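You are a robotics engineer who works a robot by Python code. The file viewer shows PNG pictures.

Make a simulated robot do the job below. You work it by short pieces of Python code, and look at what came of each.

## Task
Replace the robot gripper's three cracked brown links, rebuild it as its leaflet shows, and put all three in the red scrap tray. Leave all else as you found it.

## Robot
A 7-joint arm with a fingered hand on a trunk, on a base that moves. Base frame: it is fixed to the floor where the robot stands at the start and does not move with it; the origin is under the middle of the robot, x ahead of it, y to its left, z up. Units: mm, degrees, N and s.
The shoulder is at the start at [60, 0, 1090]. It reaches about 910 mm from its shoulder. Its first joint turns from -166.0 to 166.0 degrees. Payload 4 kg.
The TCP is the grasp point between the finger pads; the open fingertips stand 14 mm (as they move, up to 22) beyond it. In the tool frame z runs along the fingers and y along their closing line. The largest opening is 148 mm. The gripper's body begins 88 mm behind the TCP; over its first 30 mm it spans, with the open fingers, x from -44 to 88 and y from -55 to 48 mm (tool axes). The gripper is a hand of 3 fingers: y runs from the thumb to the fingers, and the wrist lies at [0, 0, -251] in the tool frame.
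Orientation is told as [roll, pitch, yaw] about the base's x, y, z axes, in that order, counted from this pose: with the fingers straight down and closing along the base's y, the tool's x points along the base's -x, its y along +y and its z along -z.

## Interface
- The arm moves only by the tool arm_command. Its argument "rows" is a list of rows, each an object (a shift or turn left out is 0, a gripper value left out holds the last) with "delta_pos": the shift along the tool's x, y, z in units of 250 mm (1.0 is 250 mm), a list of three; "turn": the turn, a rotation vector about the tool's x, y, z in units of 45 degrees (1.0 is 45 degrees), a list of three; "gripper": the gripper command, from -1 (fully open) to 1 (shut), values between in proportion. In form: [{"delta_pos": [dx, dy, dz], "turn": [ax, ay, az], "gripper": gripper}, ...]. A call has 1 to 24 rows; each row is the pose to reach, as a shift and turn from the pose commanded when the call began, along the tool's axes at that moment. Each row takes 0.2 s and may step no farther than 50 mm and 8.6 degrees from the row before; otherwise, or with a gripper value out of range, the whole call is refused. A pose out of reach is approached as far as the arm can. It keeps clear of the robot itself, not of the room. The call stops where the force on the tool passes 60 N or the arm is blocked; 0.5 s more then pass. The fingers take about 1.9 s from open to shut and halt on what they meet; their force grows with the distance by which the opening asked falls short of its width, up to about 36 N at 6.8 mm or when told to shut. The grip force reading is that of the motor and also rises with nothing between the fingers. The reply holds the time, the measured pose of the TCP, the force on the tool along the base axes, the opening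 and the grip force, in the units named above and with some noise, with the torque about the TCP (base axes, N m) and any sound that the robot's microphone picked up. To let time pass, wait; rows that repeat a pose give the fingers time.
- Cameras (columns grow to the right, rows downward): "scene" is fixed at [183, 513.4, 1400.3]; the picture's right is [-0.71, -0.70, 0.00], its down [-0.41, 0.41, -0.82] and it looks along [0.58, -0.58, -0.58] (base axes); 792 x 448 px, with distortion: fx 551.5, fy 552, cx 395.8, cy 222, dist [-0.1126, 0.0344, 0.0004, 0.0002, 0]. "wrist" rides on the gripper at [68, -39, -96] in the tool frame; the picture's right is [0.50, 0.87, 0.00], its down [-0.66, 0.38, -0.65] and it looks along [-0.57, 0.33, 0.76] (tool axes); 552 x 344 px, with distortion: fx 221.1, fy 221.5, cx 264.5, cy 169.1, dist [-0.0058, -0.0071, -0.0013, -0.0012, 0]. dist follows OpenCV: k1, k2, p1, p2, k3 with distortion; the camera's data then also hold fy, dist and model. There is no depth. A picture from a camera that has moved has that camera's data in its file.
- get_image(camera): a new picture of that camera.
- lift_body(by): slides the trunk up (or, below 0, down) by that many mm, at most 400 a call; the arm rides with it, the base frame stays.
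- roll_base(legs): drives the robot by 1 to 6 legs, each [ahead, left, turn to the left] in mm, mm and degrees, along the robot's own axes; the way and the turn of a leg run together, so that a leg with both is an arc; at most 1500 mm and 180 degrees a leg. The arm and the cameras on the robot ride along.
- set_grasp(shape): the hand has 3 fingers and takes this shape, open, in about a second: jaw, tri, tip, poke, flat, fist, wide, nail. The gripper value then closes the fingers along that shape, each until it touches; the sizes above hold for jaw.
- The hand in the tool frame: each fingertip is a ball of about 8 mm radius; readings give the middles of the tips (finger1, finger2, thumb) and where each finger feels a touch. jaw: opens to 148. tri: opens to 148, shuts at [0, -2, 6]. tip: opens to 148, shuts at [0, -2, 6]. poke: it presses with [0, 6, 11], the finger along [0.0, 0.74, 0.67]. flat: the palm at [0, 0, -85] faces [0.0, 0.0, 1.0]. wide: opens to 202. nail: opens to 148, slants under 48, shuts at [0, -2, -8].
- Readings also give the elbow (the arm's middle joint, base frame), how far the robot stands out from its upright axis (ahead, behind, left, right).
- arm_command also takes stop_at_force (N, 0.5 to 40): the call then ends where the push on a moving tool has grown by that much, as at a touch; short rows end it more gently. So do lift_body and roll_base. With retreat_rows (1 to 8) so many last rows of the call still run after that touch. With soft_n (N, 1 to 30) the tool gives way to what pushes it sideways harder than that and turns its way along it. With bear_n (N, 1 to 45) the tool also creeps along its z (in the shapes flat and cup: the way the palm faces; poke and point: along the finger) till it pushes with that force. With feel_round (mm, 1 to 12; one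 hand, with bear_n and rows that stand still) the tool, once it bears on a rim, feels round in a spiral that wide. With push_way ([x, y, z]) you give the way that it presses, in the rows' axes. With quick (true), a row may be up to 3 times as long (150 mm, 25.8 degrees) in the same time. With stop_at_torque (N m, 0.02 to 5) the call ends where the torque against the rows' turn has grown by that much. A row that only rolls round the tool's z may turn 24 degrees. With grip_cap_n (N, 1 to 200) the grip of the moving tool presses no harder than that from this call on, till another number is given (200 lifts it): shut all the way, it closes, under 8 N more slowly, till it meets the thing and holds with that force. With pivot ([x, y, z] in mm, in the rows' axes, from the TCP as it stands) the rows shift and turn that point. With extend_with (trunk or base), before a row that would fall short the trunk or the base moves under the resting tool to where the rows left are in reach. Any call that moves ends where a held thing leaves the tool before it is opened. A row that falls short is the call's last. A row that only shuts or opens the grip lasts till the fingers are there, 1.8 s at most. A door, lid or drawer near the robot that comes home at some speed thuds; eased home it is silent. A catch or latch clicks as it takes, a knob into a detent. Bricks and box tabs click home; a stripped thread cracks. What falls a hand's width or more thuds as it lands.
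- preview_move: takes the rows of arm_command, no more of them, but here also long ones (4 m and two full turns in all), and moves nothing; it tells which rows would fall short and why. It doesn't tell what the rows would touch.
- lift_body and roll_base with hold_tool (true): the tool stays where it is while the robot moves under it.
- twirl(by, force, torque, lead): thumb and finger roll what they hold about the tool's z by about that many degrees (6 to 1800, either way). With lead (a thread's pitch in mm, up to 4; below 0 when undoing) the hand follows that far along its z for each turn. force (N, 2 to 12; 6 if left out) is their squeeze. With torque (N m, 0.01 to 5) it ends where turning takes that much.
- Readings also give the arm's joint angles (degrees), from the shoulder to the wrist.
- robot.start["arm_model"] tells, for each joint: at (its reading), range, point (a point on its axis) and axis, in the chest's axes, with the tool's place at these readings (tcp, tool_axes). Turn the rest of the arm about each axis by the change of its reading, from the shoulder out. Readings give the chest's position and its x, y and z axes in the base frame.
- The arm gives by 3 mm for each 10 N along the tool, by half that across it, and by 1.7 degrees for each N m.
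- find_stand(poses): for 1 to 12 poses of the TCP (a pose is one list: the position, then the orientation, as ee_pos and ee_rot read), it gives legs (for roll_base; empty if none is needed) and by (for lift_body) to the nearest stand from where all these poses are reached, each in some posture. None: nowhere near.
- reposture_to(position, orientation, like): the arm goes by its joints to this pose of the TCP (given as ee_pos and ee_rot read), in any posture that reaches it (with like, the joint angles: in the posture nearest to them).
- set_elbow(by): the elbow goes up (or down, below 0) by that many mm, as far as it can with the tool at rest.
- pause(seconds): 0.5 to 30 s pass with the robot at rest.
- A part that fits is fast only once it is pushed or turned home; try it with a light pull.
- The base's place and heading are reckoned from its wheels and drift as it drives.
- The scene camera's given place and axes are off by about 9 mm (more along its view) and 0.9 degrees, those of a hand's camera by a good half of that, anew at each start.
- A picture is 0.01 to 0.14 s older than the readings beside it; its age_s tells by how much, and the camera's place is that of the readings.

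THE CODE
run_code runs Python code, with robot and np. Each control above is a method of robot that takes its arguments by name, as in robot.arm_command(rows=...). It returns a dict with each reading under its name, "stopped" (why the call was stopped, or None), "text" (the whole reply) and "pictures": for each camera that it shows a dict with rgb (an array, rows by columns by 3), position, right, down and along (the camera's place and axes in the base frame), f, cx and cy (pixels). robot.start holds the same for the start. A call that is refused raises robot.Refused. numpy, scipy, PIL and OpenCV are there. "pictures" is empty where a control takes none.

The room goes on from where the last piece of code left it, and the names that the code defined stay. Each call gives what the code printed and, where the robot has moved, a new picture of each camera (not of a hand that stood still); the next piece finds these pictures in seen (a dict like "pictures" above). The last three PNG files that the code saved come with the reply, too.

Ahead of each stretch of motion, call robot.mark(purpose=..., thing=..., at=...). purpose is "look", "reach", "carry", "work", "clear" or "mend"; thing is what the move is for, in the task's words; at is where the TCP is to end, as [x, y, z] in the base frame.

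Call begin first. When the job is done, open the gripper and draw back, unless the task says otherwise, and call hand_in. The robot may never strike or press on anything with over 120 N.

Request:
begin()

```text
The code runs in /workdir/runs/start0.
time_s: 0.0
ee_pos: [418.0, -64.1, 1006.1]
ee_rot: [0.0, 0.1, 0.0]
wrist_force: [-0.2, 0.8, -0.1]
moment: [-0.01, 0.0, 0.01]
gripper_width: 147.7
gripper_force: 0.0
shape: jaw
fingertips: [[70.5, 41.6, 6.0], [-71.3, 40.5, 5.1], [-0.9, -82.3, 6.1]]
joint angles: [14.0, 7.7, 4.1, 118.4, -0.7, 53.9, -99.5]
elbow: [137.9, -15.9, 1417.5]
trunk travel left (down, up): [-525.0, 65.0]
robot x, y, heading: [0.1, -1.2, 0.2]
stands out: [501.0, 285.0, 329.0, 261.0]
chest position: [-0.6, 0.8, 1089.4]
chest axes: [[1.0, 0.0, 0.0], [0.0, 1.0, -0.0001], [0.0, 0.0001, 1.0]]
at 0 s; pictures: scene, wrist
```

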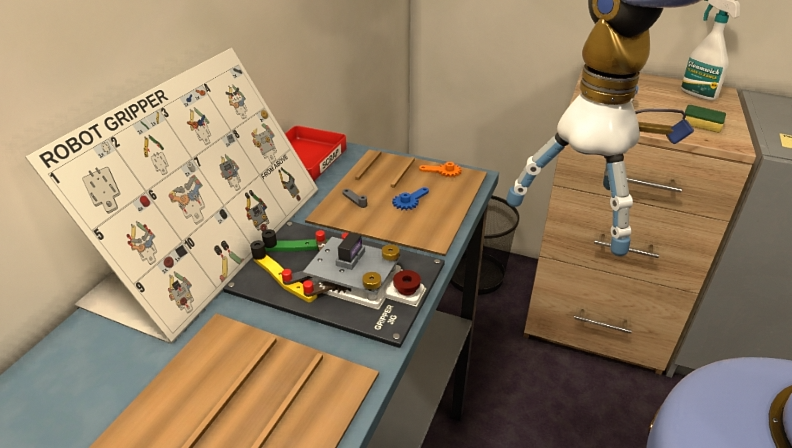

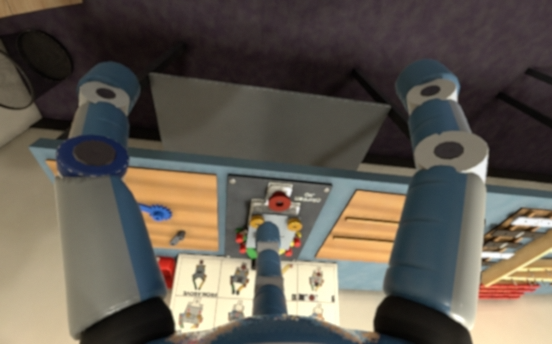

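```python
import numpy as np, cv2, os
from PIL import Image
s=robot.start
print({k:v for k,v in s.items() if k not in('pictures','text')})
for c,p in s['pictures'].items():
    print(c,{k:v for k,v in p.items() if k!='rgb'})
def crop(rgb,box,sc,name):
    im=Image.fromarray(np.asarray(rgb).astype(np.uint8)).crop(box)
    im=im.resize((int(im.width*sc),int(im.height*sc)),Image.LANCZOS); im.save(name); return im
sc=s['pictures']['scene']['rgb']
crop(sc,(20,40,330,350),4,'a.png')
crop(sc,(210,200,460,360),6,'b.png')
crop(sc,(270,110,510,260),6,'c.png')
print(os.getcwd(), os.listdir('.'))
```

```text
{'stopped': None, 'time_s': 0.0, 'ee_pos': [418.0, -64.1, 1006.1], 'ee_rot': [0.0, 0.1, 0.0], 'wrist_force': [-0.2, 0.8, -0.1], 'moment': [-0.01, 0.0, 0.01], 'gripper_width': 147.7, 'gripper_force': 0.0, 'shape': 'jaw', 'fingertips': [[70.5, 41.6, 6.0], [-71.3, 40.5, 5.1], [-0.9, -82.3, 6.1]], 'joint angles': [14.0, 7.7, 4.1, 118.4, -0.7, 53.9, -99.5], 'elbow': [137.9, -15.9, 1417.5], 'trunk travel left (down, up)': [-525.0, 65.0], 'robot x, y, heading': [0.1, -1.2, 0.2], 'stands out': [501.0, 285.0, 329.0, 261.0], 'chest position': [-0.6, 0.8, 1089.4], 'chest axes': [[1.0, 0.0, 0.0], [0.0, 1.0, -0.0001], [0.0, 0.0001, 1.0]], 'arm_model': {'at': [14.0, 7.71, 4.14, 118.38, -0.69, 53.94, -99.5], 'range': [[-164.0, 164.0], [-84.0, 118.0], [-147.0, 147.0], [2.0, 147.0], [-164.0, 164.0], [-115.0, 115.0], [-172.0, 172.0]], 'point': [[60.0, 0.0, -161.7], [60.0, -0.1, 0.2], [73.1, -3.3, 100.3], [139.4, -17.2, 328.9], [243.0, -34.9, 297.5], [418.4, -64.3, 168.0], [418.4, -64.3, 98.0]], 'axis': [[0.0, 0.0001, -1.0], [0.242, 0.9703, 0.0001], [0.1301, -0.0325, 0.991], [0.1719, 0.9851, 0.0097], [0.7973, -0.1333, -0.5886], [0.165, 0.9863, 0.0001], [0.0001, 0.0, -1.0]], 'slides': [False, False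, False, False, False, False, False], 'tcp': [418.4, -64.3, -82.7], 'tool_axes': [[-1.0, 0.0, -0.0001], [0.0, 1.0, 0.0], [0.0001, 0.0, -1.0]]}}
scene {'position': array([ 183. ,  513.4, 1400.3]), 'right': array([-0.7099, -0.7043,  0.    ]), 'down': array([-0.4059,  0.4092, -0.8172]), 'along': array([ 0.5756, -0.5801, -0.5764]), 'f': 551.5, 'cx': 395.8, 'cy': 222.0, 'fy': 552.0, 'dist': array([-0.1126,  0.0344,  0.0004,  0.0002,  0.    ]), 'model': 'radial', 'age_s': 0.113}
wrist {'position': array([ 350.9, -102.5, 1104.8]), 'right': array([-5.008e-01,  8.656e-01, -3.000e-04]), 'down': array([0.6542, 0.3787, 0.6547]), 'along': array([ 0.5668,  0.3277, -0.7559]), 'f': 221.1, 'cx': 264.5, 'cy': 169.1, 'fy': 221.5, 'dist': array([-0.0058, -0.0071, -0.0013, -0.0012,  0.    ]), 'model': 'radial', 'age_s': 0.086}
/workdir/runs/start0 ['now.json', '.link', '.new', 'a.png', '.mark', 'c.png', '.shown', 'printed.txt', 'pics', 'b.png']
at 0 s; pictures: a.png, b.png, c.png
```

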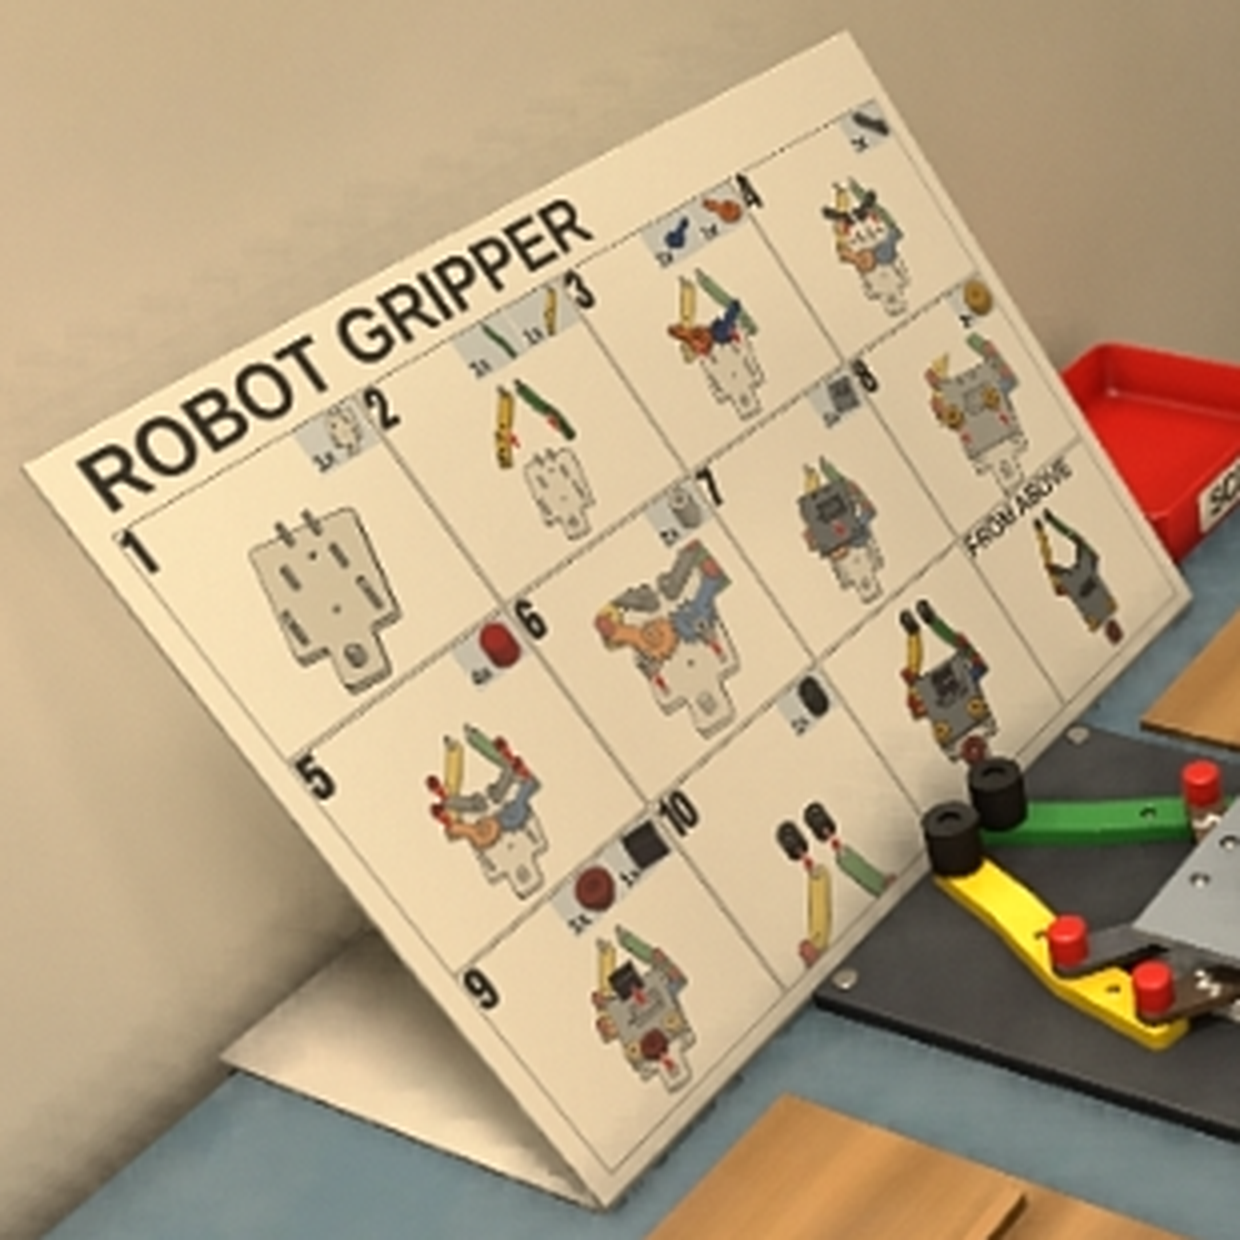

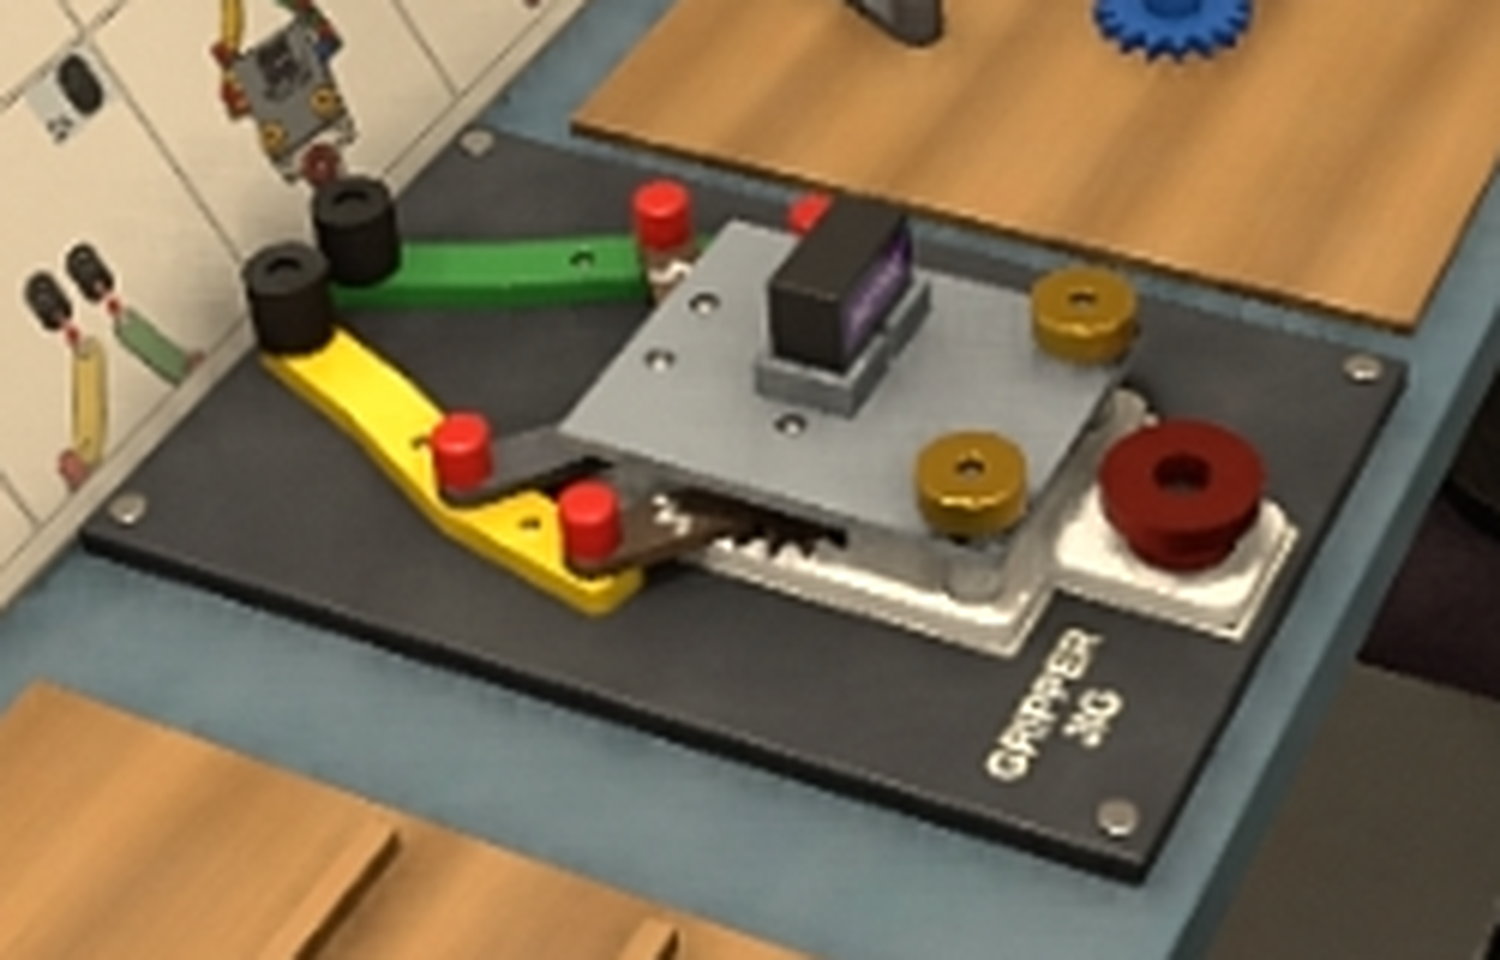

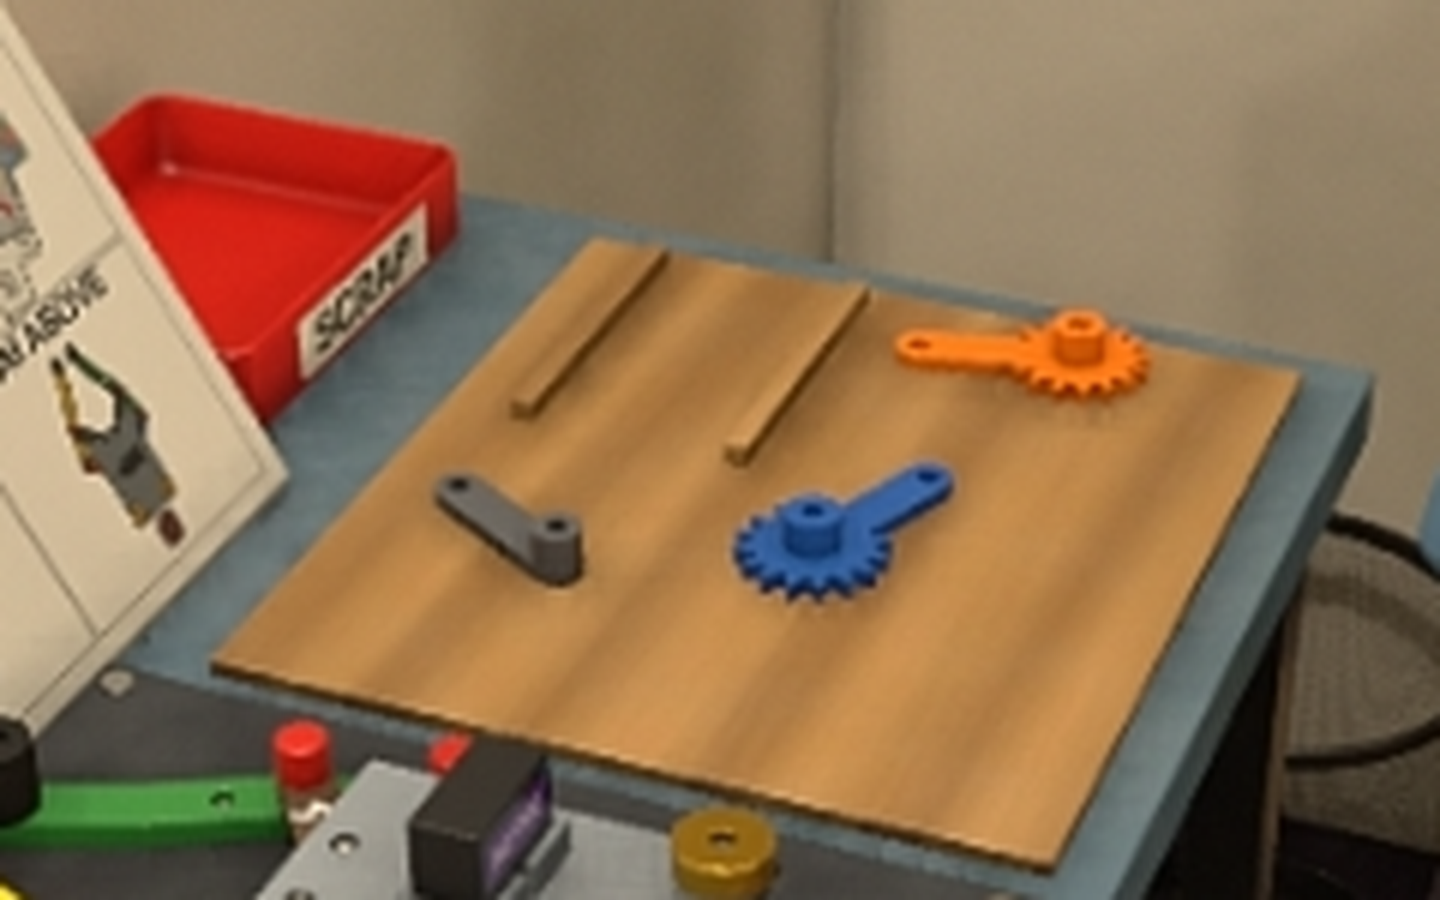

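```python
def grab(cam,n=8):
    ims=[];p=None
    for i in range(n):
        r=robot.get_image(camera=cam)
        p=r['pictures'][cam]; ims.append(np.asarray(p['rgb']).astype(np.float32))
    p=dict(p); p['rgb']=np.mean(ims,0); p['r']={k:v for k,v in r.items() if k!='pictures'}
    return p
S0=grab('scene',12); W0=grab('wrist',8)
print(W0['r'])
def K(p): return np.array([[p['f'],0,p['cx']],[0,p['fy'],p['cy']],[0,0,1.]])
def Rm(p):
    M=np.array([p['right'],p['down'],p['along']],float); u,_,vt=np.linalg.svd(M); return u@vt
def ray(p,uv):
    x=cv2.undistortPointsIter(np.array([[uv]],float),K(p),np.array(p['dist'],float),None,None,(3,50,1e-9))[0,0]
    d=Rm(p).T@np.array([x[0],x[1],1.]); return d/np.linalg.norm(d)
def onz(p,uv,z):
    d=ray(p,uv); o=np.array(p['position'],float); return o+d*(z-o[2])/d[2]
def proj(p,X):
    X=np.atleast_2d(np.array(X,float)); Xc=(X-np.array(p['position']))@Rm(p).T
    return cv2.projectPoints(Xc,np.zeros(3),np.zeros(3),K(p),np.array(p['dist'],float))[0][:,0]
def tri(*obs):
    A=np.zeros((3,3));b=np.zeros(3)
    for p,uv in obs:
        d=ray(p,uv);M=np.eye(3)-np.outer(d,d);A+=M;b+=M@np.array(p['position'])
    X=np.linalg.solve(A,b)
    return X,[np.round(proj(p,X)[0]-np.array(uv),2) for p,uv in obs]
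def zoom(p,box,sc,name,grid=10,gamma=1.0,pts=None):
    rgb=np.asarray(p['rgb'] if isinstance(p,dict) else p).astype(np.float32)
    x0,y0,x1,y1=box
    M=np.array([[sc,0,-(x0-0.5)*sc-0.5],[0,sc,-(y0-0.5)*sc-0.5]],float)
    im=cv2.warpAffine(rgb,M,(int((x1-x0)*sc),int((y1-y0)*sc)),flags=cv2.INTER_CUBIC)
    im=(255*(np.clip(im,0,255)/255)**gamma).astype(np.uint8).copy()
    if grid:
        for x in range((x0//grid+1)*grid,x1,grid):
            X=int((x-x0+0.5)*sc); cv2.line(im,(X,0),(X,8),(255,255,0),1); cv2.putText(im,str(x),(X-12,22),0,0.4,(255,255,0),1)
        for y in range((y0//grid+1)*grid,y1,grid):
            Y=int((y-y0+0.5)*sc); cv2.line(im,(0,Y),(8,Y),(255,255,0),1); cv2.putText(im,str(y),(10,Y+4),0,0.4,(255,255,0),1)
    if pts is not None:
        for u,v in pts:
            cv2.drawMarker(im,(int((u-x0+0.5)*sc),int((v-y0+0.5)*sc)),(0,255,255),cv2.MARKER_CROSS,9,1)
    Image.fromarray(im).save(name)
zoom(W0,(130,150,420,344),5,'a.png')
zoom(S0,(240,215,440,325),8,'b.png',gamma=0.7)
# rectify leaflet
src=np.float32([[26,156],[232,47],[318,189],[171,342]])
dst=np.float32([[0,0],[1600,0],[1600,1200],[0,1200]])
H=cv2.getPerspectiveTransform(src,dst)
Image.fromarray(np.clip(cv2.warpPerspective(S0['rgb'],H,(1600,1200),flags=cv2.INTER_CUBIC),0,255).astype(np.uint8)).save('c.png')
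```

```text
{'stopped': None, 'text': 'taken', 'taken': ''}
at 0 s; pictures: a.png, b.png, c.png
```

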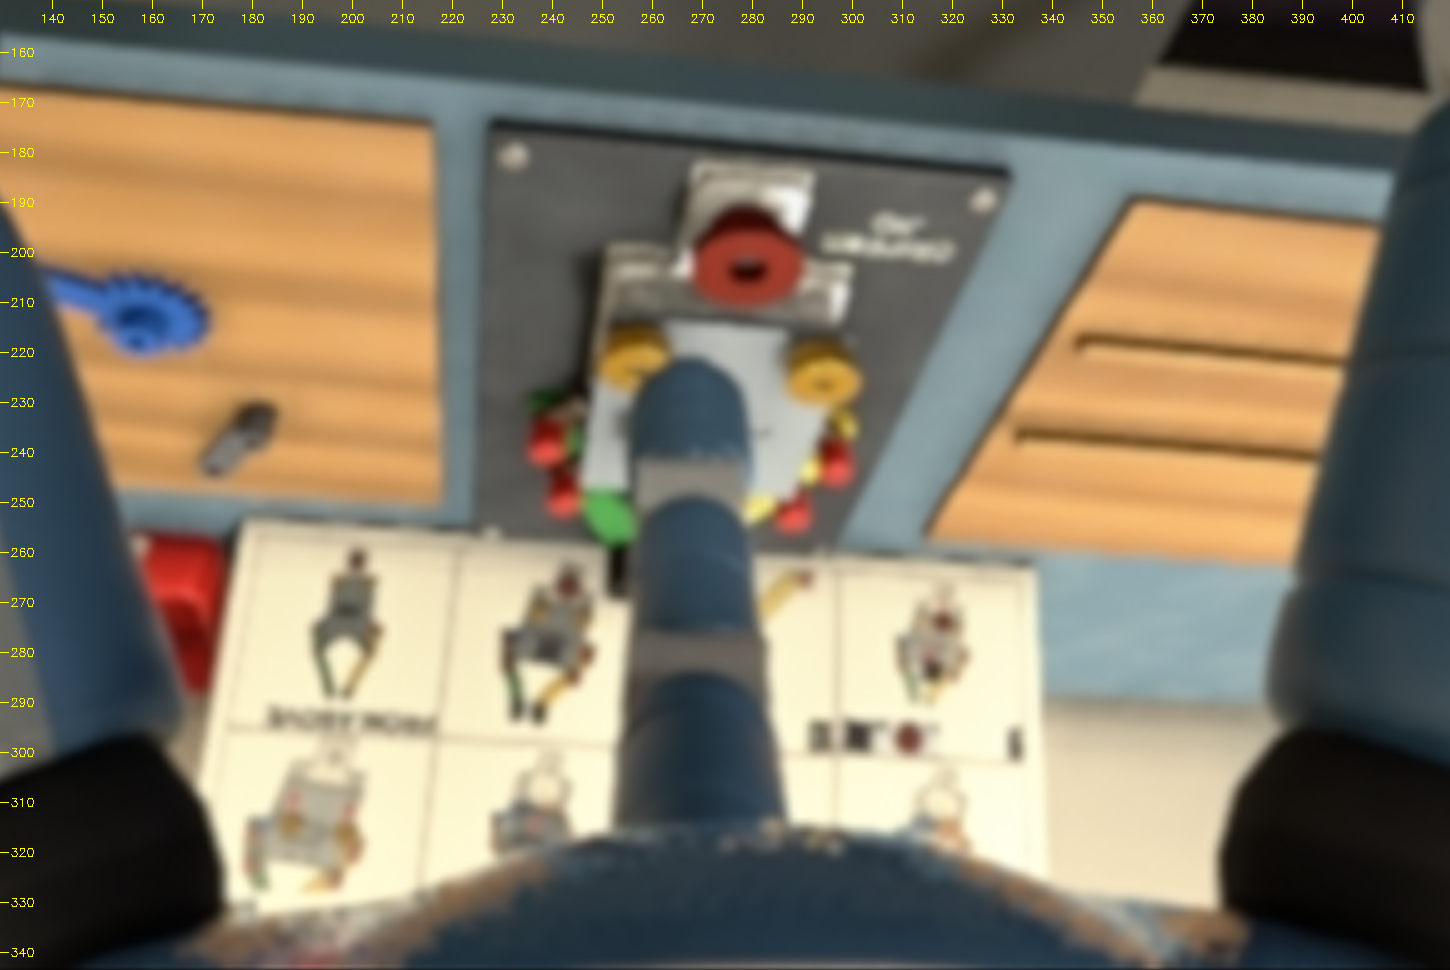

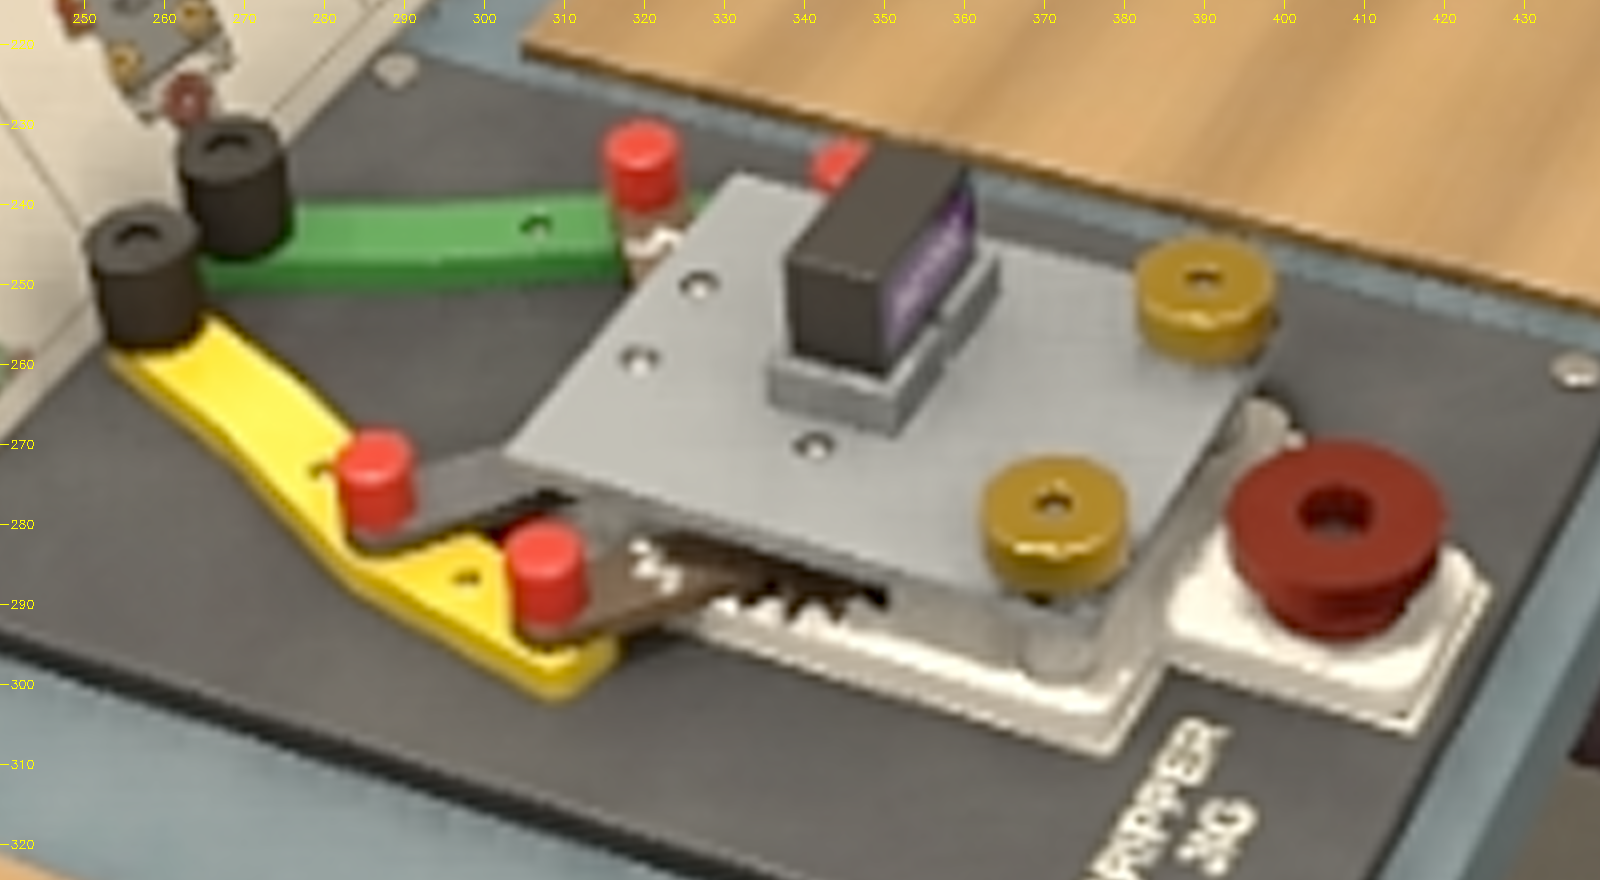

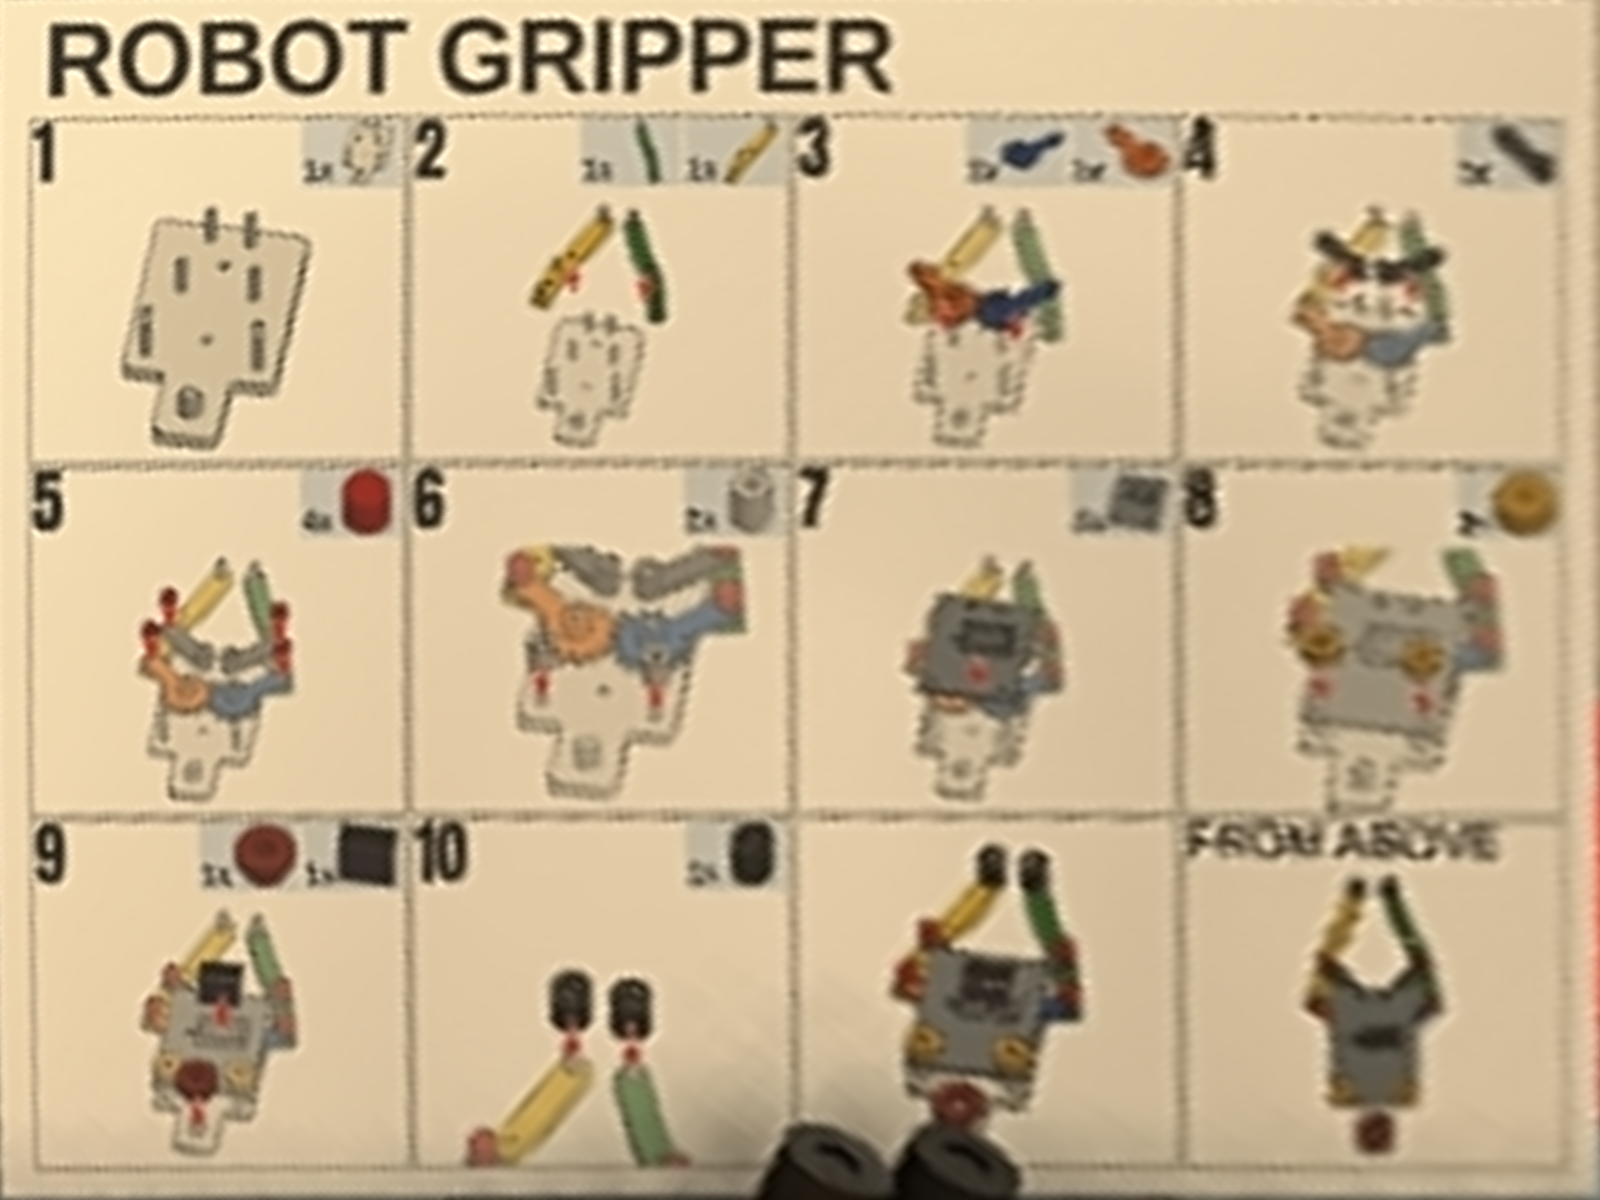

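```python
np.set_printoptions(precision=1,suppress=True,linewidth=150)
C={'scr_nr':((436.3,260.8),(232.2,180.8)),'scr_nl':((395.8,335.7),(326.3,189.6)),'scr_fr':((289,223.2),(227.7,256.2)),
'knob':((406.5,278.3),(279,203.5)),'nutL':((371.3,277.3),(294.5,226)),'nutR':((390,249.3),(256.8,223)),
'capL1':((307.6,282.5),(296.8,244.5)),'capL2':((286.3,271.3),(288.3,253.5)),'capR2':((319.7,232.4),(242.5,251)),'capR1':((345,235),(239,239.5)),
'blue':((405,194.7),(158,217)),'grey':((362.4,197.2),(180.5,235.5)),
'boardR_nl':((444.5,253.8),(216,174.5)),'boardR_fl':((305,220),(218,250.5)),'boardL_nr':((379,371),(356,189.8)),'boardL_fr':((217,313),(314.5,257))}
for k,(a,b) in C.items(): print(k,*tri((S0,a),(W0,b)))
zoom(S0,(130,290,400,448),5,'a.png')
zoom(S0,(330,145,480,220),10,'b.png')
zoom(W0,(0,0,552,344),3,'c.png',grid=20)
```

```text
scr_nr [614.3 -18.8 834.9] [array([2.3, 4.4]), array([-2.2,  4.2])]
scr_nl [550.1 138.1 831.8] [array([2.7, 3.9]), array([-1.6,  3.2])]
scr_fr [872.3  84.7 829.5] [array([1.2, 5.2]), array([-1.9,  3.5])]
knob [599.5  66.2 859.9] [array([2.4, 4.6]), array([-2.,  4.])]
nutL [623.9 113.9 875.3] [array([2.4, 5.3]), array([-2. ,  4.2])]
nutR [650.4  50.3 875.5] [array([2.1, 5.3]), array([-2.3,  4.5])]
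capL1 [697.6 174.4 857.2] [array([2. , 5.2]), array([-1.6,  3.5])]
capL2 [741.  181.6 856.2] [array([1.9, 5.4]), array([-1.6,  3.6])]
capR2 [781.4  85.  857.4] [array([1.4, 5.1]), array([-1.9,  3.6])]
capR1 [747.   59.1 855.6] [array([1.7, 5.5]), array([-2.2,  4.2])]
blue [ 772.2 -108.1  845.2] [array([1.3, 5.7]), array([-3.5,  4.9])]
grey [825.4 -50.  840.6] [array([1.4, 6.5]), array([-3.3,  5.1])]
boardR_nl [620.8 -47.3 828.8] [array([2.4, 4.6]), array([-2.4,  4.4])]
boardR_fl [865.7  54.6 824.9] [array([1.2, 5. ]), array([-2. ,  3.4])]
boardL_nr [527.5 192.6 824.2] [array([2.7, 3.6]), array([-1.4,  2.8])]
boardL_fr [772.5 290.  822.1] [array([1.9, 5.2]), array([-1.3,  2.9])]
at 0 s; pictures: a.png, b.png, c.png
```

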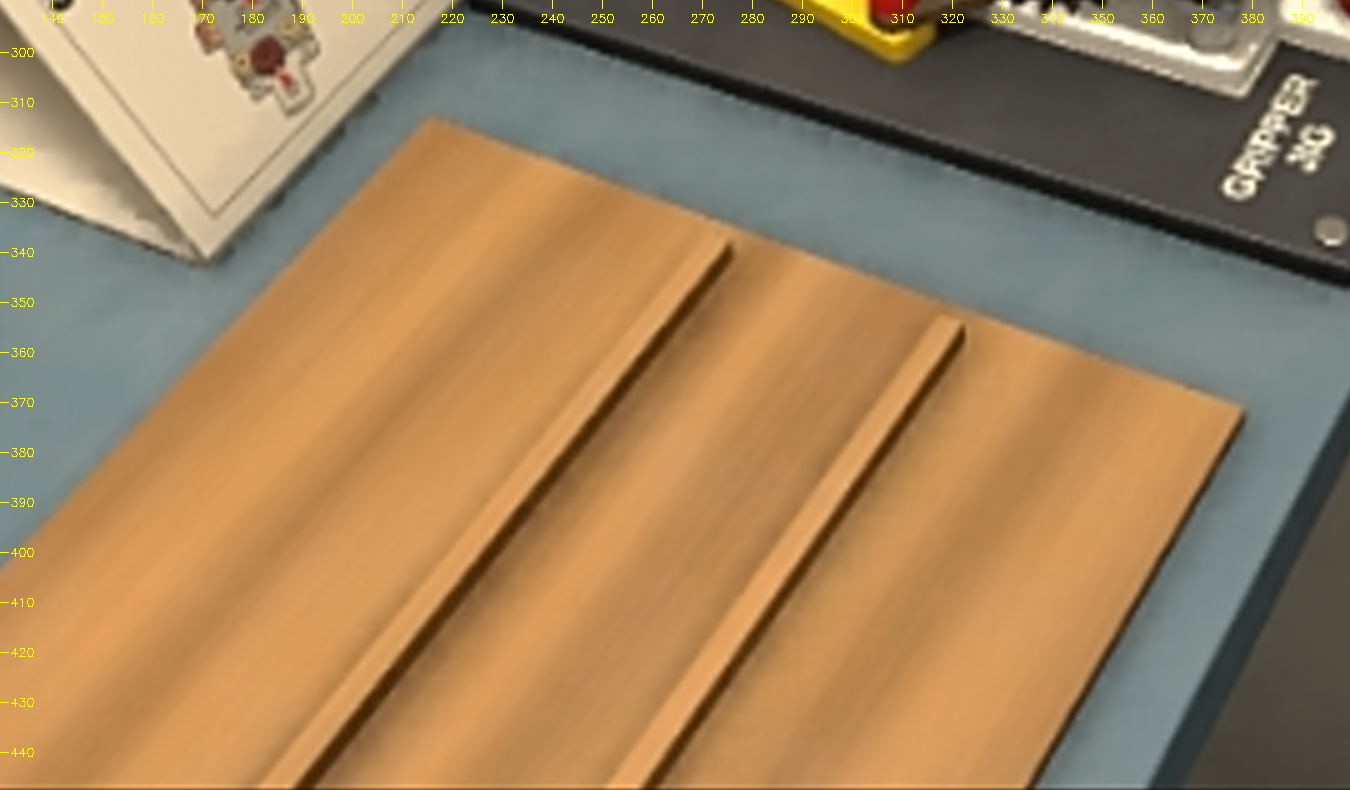

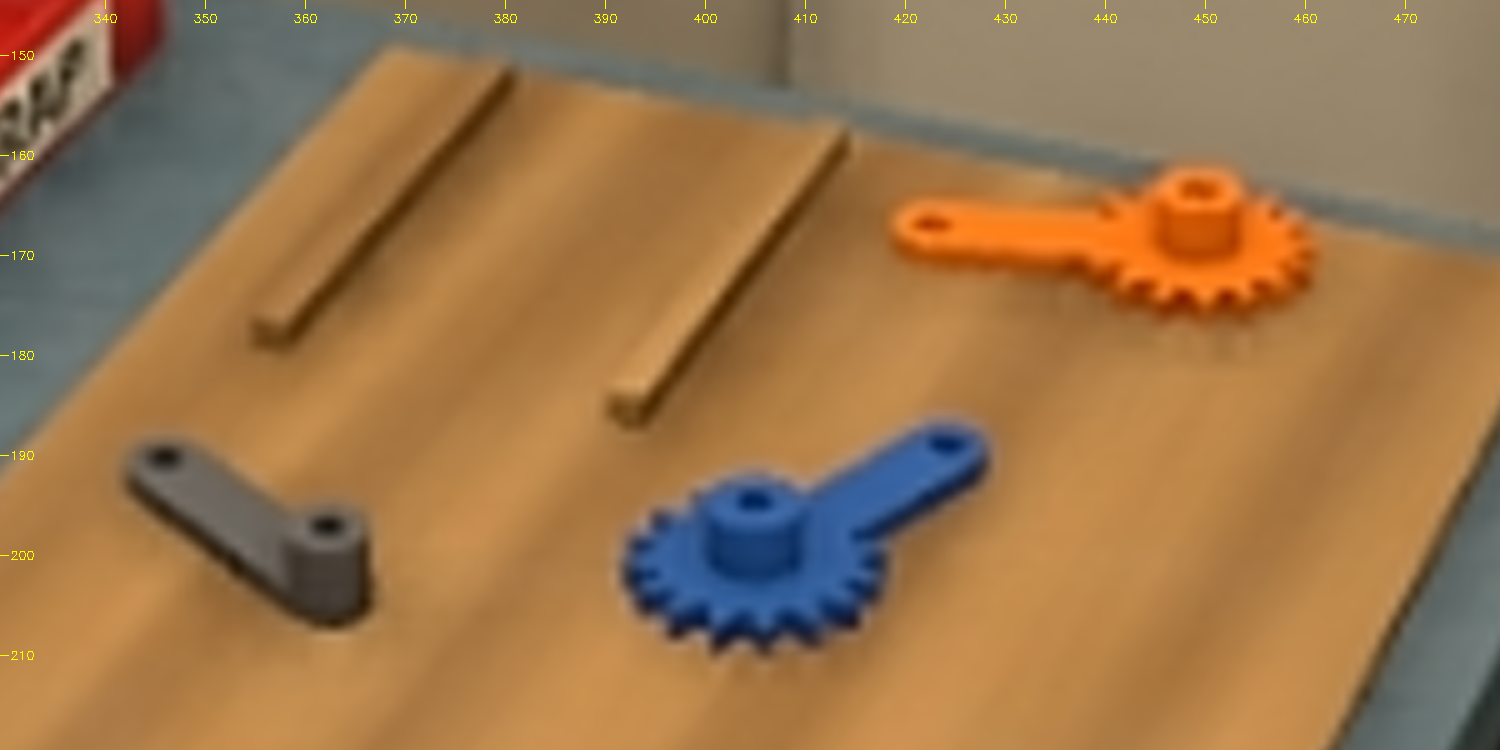

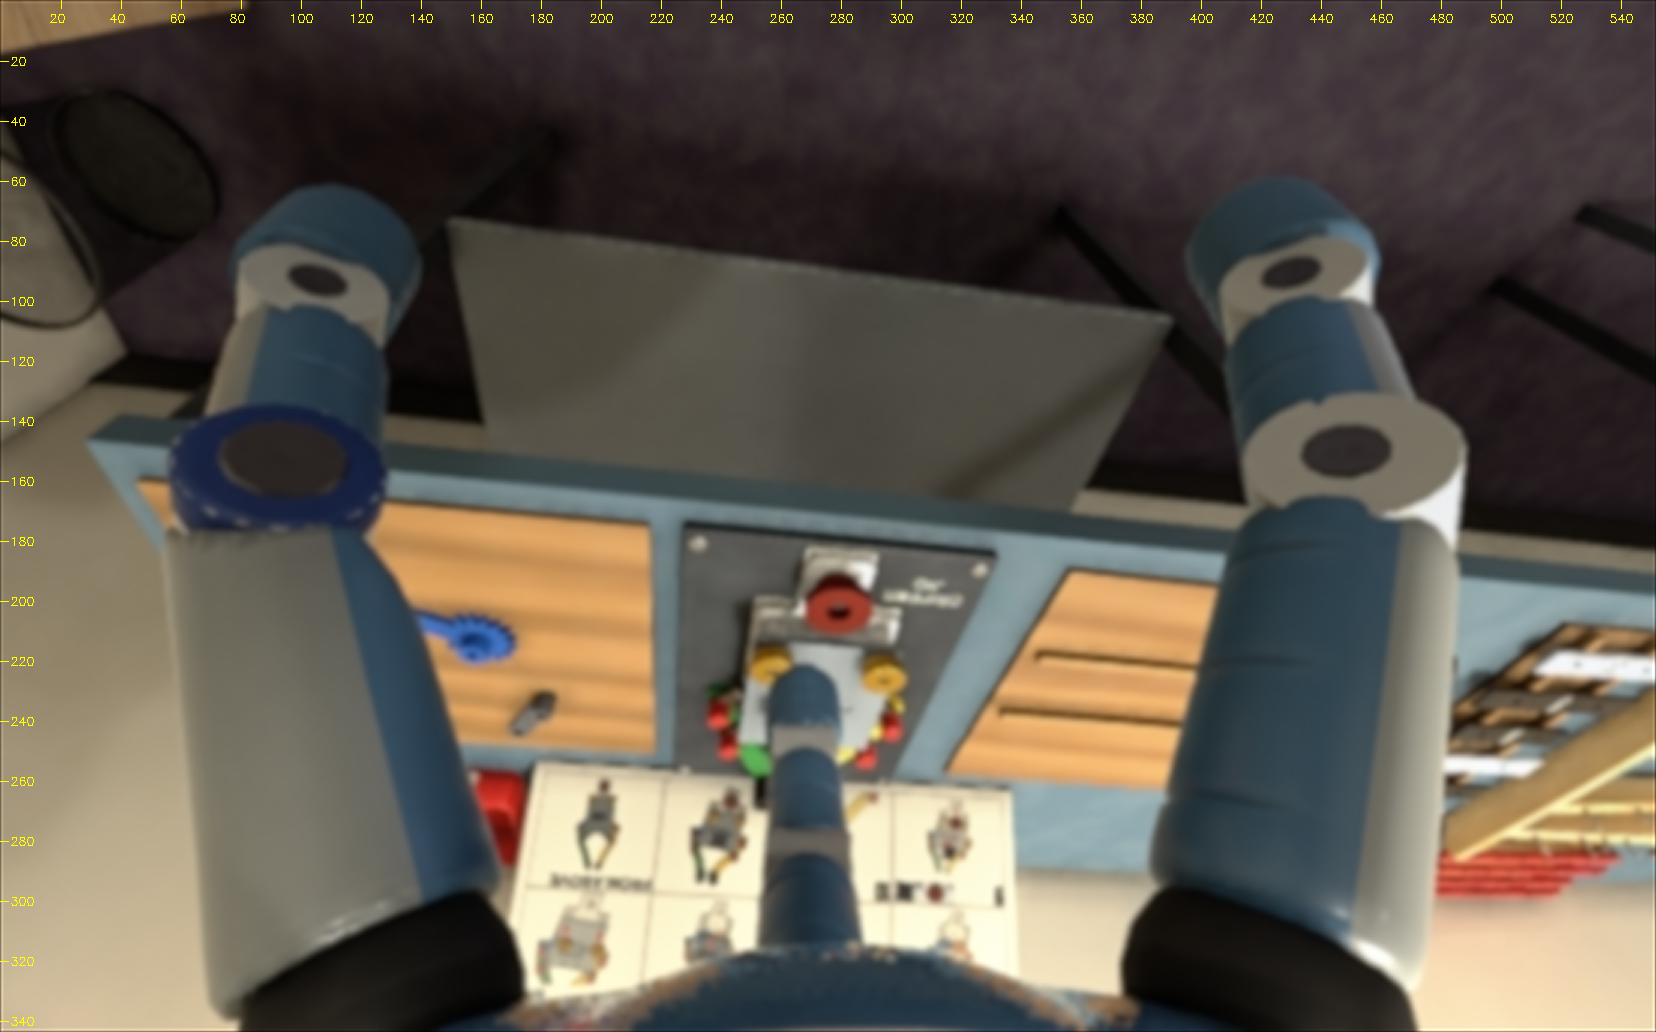

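```python
th=np.radians(22); U=np.array([np.cos(th),np.sin(th),0]); V=np.array([-np.sin(th),np.cos(th),0])
def uv(X): X=np.array(X,float); return np.array([X@U,X@V,X[2]])
for n,px,z in [('tray_fr',(296.5,126),860),('tray_nr',(346,135),860),('tray_nl',(311,169),860),('orange',(449.3,163.5),845),('blue',(405,194.7),845),('grey',(362.4,197.2),845),
 ('table_nr',(498,172),825),('table_edge',(360,446),825),('leaf_bl',(171,342),825),('leaf_br',(318,189),825),('cab_l',(525,335),0),('cab_r',(665,375),0),('leg',(455,418),0),('knob',(406.5,278.3),860),('rail1',(275,338),833),('rail2',(320,353.5),833),('bin',(480,285),0)]:
    X=onz(S0,px,z); print(n,X,uv(X))
print('shelf',tri((S0,(472,321)),(W0,(149,72))), uv(tri((S0,(472,321)),(W0,(149,72)))[0]))
# leaflet top corners: same v as the bottom corners
for px,b in [((26,156),(171,342)),((232,47),(318,189))]:
    v=uv(onz(S0,b,825))[1]; d=ray(S0,px); o=S0['position']; t=(v-o@V)/(d@V); print('leaf top',uv(o+t*d))
zoom(S0,(400,0,792,448),3,'a.png',grid=20,gamma=0.7)
```

```text
tray_fr [1150.2 -140.2  860. ] [1013.9 -560.9  860. ]
tray_nr [1034.  -188.8  860. ] [ 888.  -562.4  860. ]
tray_nl [969.4 -41.3 860. ] [ 883.4 -401.4  860. ]
orange [ 806.5 -271.6  845. ] [ 646.  -553.9  845. ]
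blue [ 787.9 -120.8  845. ] [ 685.3 -407.2  845. ]
grey [838.3 -58.6 845. ] [ 755.4 -368.3  845. ]
table_nr [ 733.5 -344.4  825. ] [ 551.1 -594.1  825. ]
table_edge [469.2 284.1 825. ] [541.5  87.6 825. ]
leaf_bl [776.  365.4 825. ] [856.4  48.1 825. ]
leaf_br [947.  -37.5 825. ] [ 864.  -389.5  825. ]
cab_l [ 790.8 -730.6    0. ] [ 459.5 -973.6    0. ]
cab_r [ 356.9 -900.4    0. ] [  -6.4 -968.6    0. ]
leg [ 748.9 -305.6    0. ] [ 579.9 -563.9    0. ]
knob [609.1  61.4 860. ] [ 587.7 -171.3  860. ]
rail1 [672.1 258.2 833. ] [719.9 -12.4 833. ]
rail2 [606.3 231.3 833. ] [648.8 -12.6 833. ]
bin [1061.3 -826.7    0. ] [  674.4 -1164.      0. ]
shelf (array([ 710.7, -290.3,  433.8]), [array([2.9, 3. ]), array([-1. ,  3.4])]) [ 550.2 -535.4  433.8]
leaf top [1015.    48.1 1089.5]
leaf top [1021.2 -389.5 1093. ]
at 0 s; pictures: a.png
```

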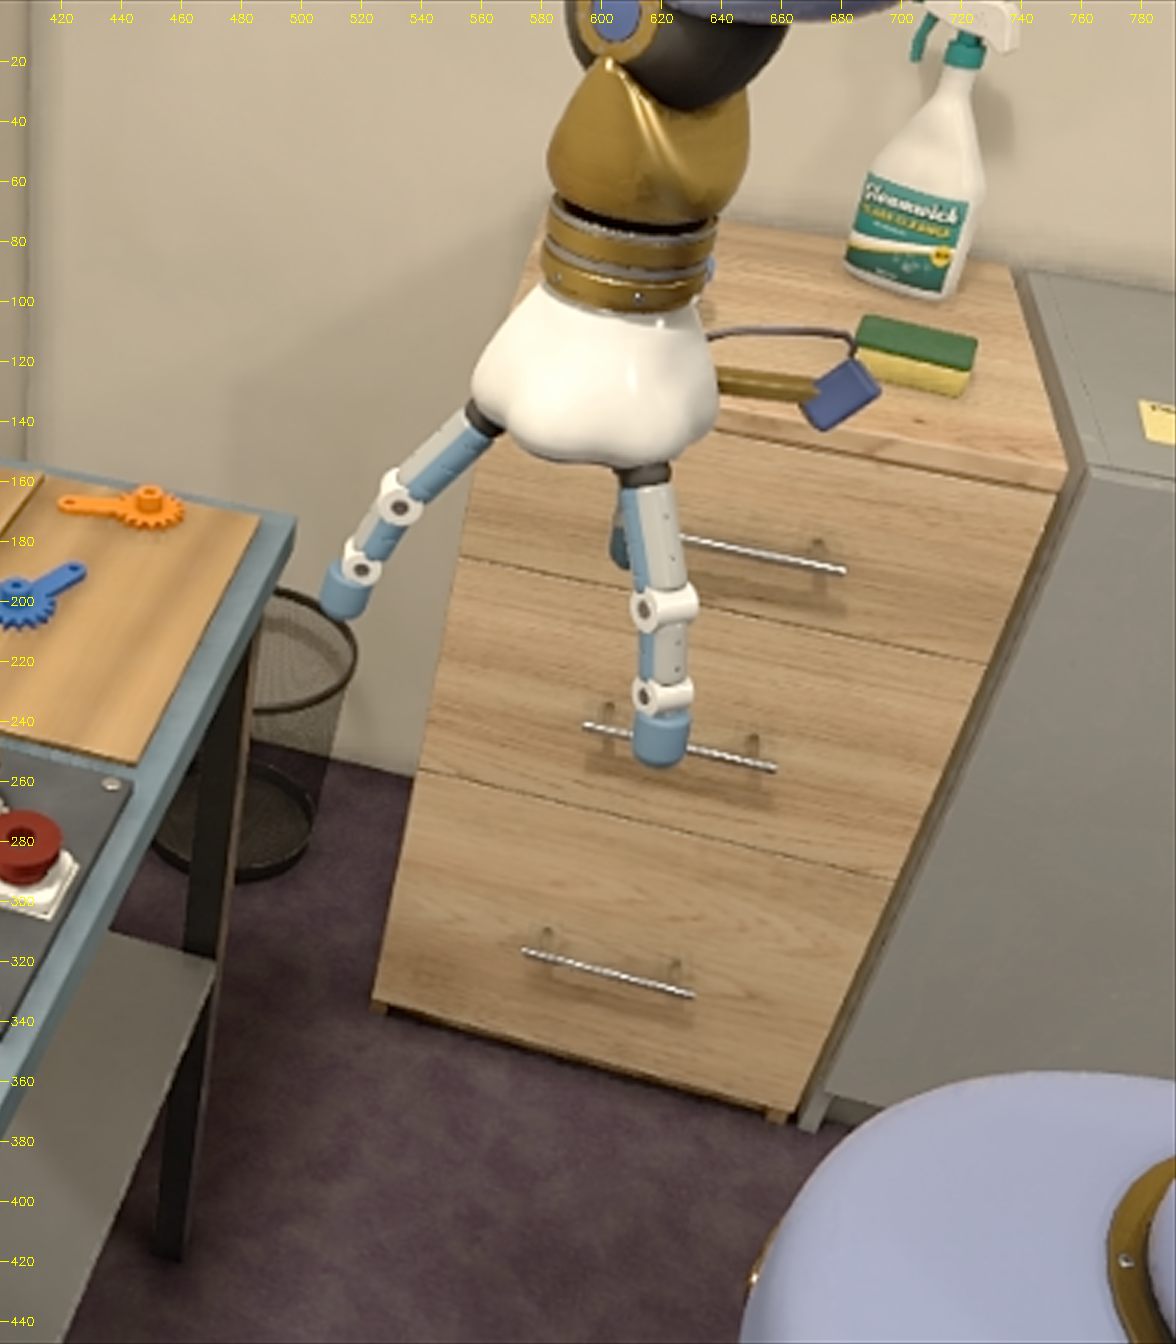

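```python
def B(u,v,z): return U*u+V*v+np.array([0,0,z])
poses=[list(B(925,-475,880))+[0,0,-8],list(B(635,-550,845))+[0,0,-8],list(B(620,-130,875))+[0,0,-8],list(B(680,60,850))+[0,0,-8],list(B(760,-110,850))+[0,0,-8]]
r=robot.find_stand(poses=[[float(x) for x in p] for p in poses]); print(r)
for z in (800,850,900,930): print(z,onz(S0,(649,440),z),onz(S0,(700,365),z),onz(S0,(750,357),z),onz(S0,(768,425),z))
print([m for m in dir(robot) if not m.startswith('_')])
```

```text
{'stopped': None, 'text': 'legs: [[525.0, -75.0, 0.0]]\nby: -200.0', 'legs': [[525.0, -75.0, 0.0]], 'by': -200.0, 'pictures': {}}
800 [229.   20.8 800. ] [ 227.2 -145.3  800. ] [ 176.9 -212.2  800. ] [ 121.2 -106.9  800. ]
850 [225.2  61.8 850. ] [223.5 -90.5 850. ] [ 177.4 -151.8  850. ] [126.4 -55.2 850. ]
900 [221.3 102.8 900. ] [219.8 -35.6 900. ] [177.9 -91.3 900. ] [131.5  -3.6 900. ]
930 [219.  127.5 930. ] [217.6  -2.7 930. ] [178.2 -55.1 930. ] [134.6  27.4 930. ]
['Refused', 'start']
at 0 s; pictures: scene, wrist
```

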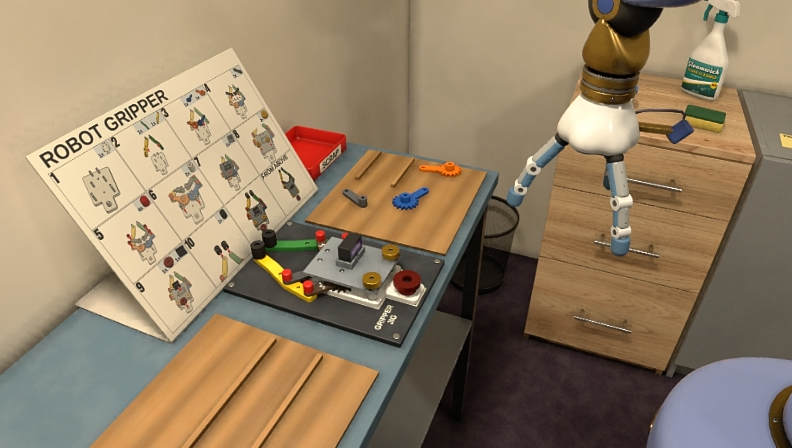

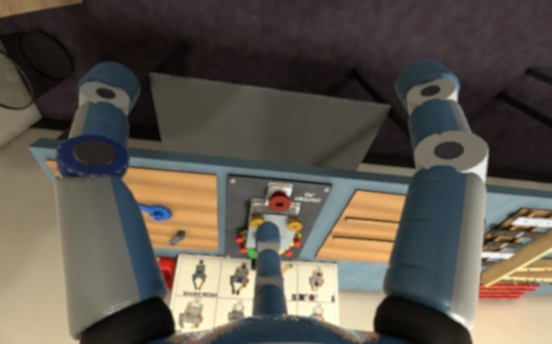

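```python
from scipy.spatial.transform import Rotation as Rot
LOG=[]
def show(r,extra=()):
    LOG.append({k:v for k,v in r.items() if k!='pictures'})
    base={'text','pictures','elbow','trunk travel left (down, up)','robot x, y, heading','stands out','chest position','chest axes','shape','joint angles'}
    print({k:v for k,v in r.items() if k not in base or k in extra})
t=B(222,-280,0)[:2]; a=np.radians(21.8)
M=np.array([[np.sin(a)/a,-(1-np.cos(a))/a],[(1-np.cos(a))/a,np.sin(a)/a]])
leg=np.linalg.solve(M,t); print(t,leg)
robot.mark(purpose="reach",thing="robot gripper on its jig",at=[float(x) for x in B(640,-344,1006)])
r=robot.roll_base(legs=[[float(leg[0]),float(leg[1]),21.8]]); print(r['text'])
```

```text
[ 310.7 -176.4] [ 273.4 -233.4]
time_s: 2.7
ee_pos: [730.7, -100.8, 1005.9]
ee_rot: [-0.1, -0.1, 20.6]
wrist_force: [-0.1, 0.9, 0.2]
moment: [0.0, 0.0, 0.01]
gripper_width: 147.7
gripper_force: 0.0
shape: jaw
fingertips: [[70.5, 41.6, 6.0], [-71.3, 40.5, 5.1], [-0.9, -82.3, 6.1]]
joint angles: [14.0, 7.7, 4.1, 118.4, -0.7, 53.9, -99.5]
elbow: [452.1, -153.2, 1419.8]
trunk travel left (down, up): [-525.0, 65.0]
robot x, y, heading: [315.0, -184.8, 20.6]
stands out: [501.0, 351.0, 329.0, 319.0]
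chest position: [316.5, -186.7, 1088.7]
chest axes: [[0.936, 0.352, -0.0002], [-0.352, 0.936, 0.0001], [0.0002, 0.0, 1.0]]
at 3 s; pictures: scene, wrist
```

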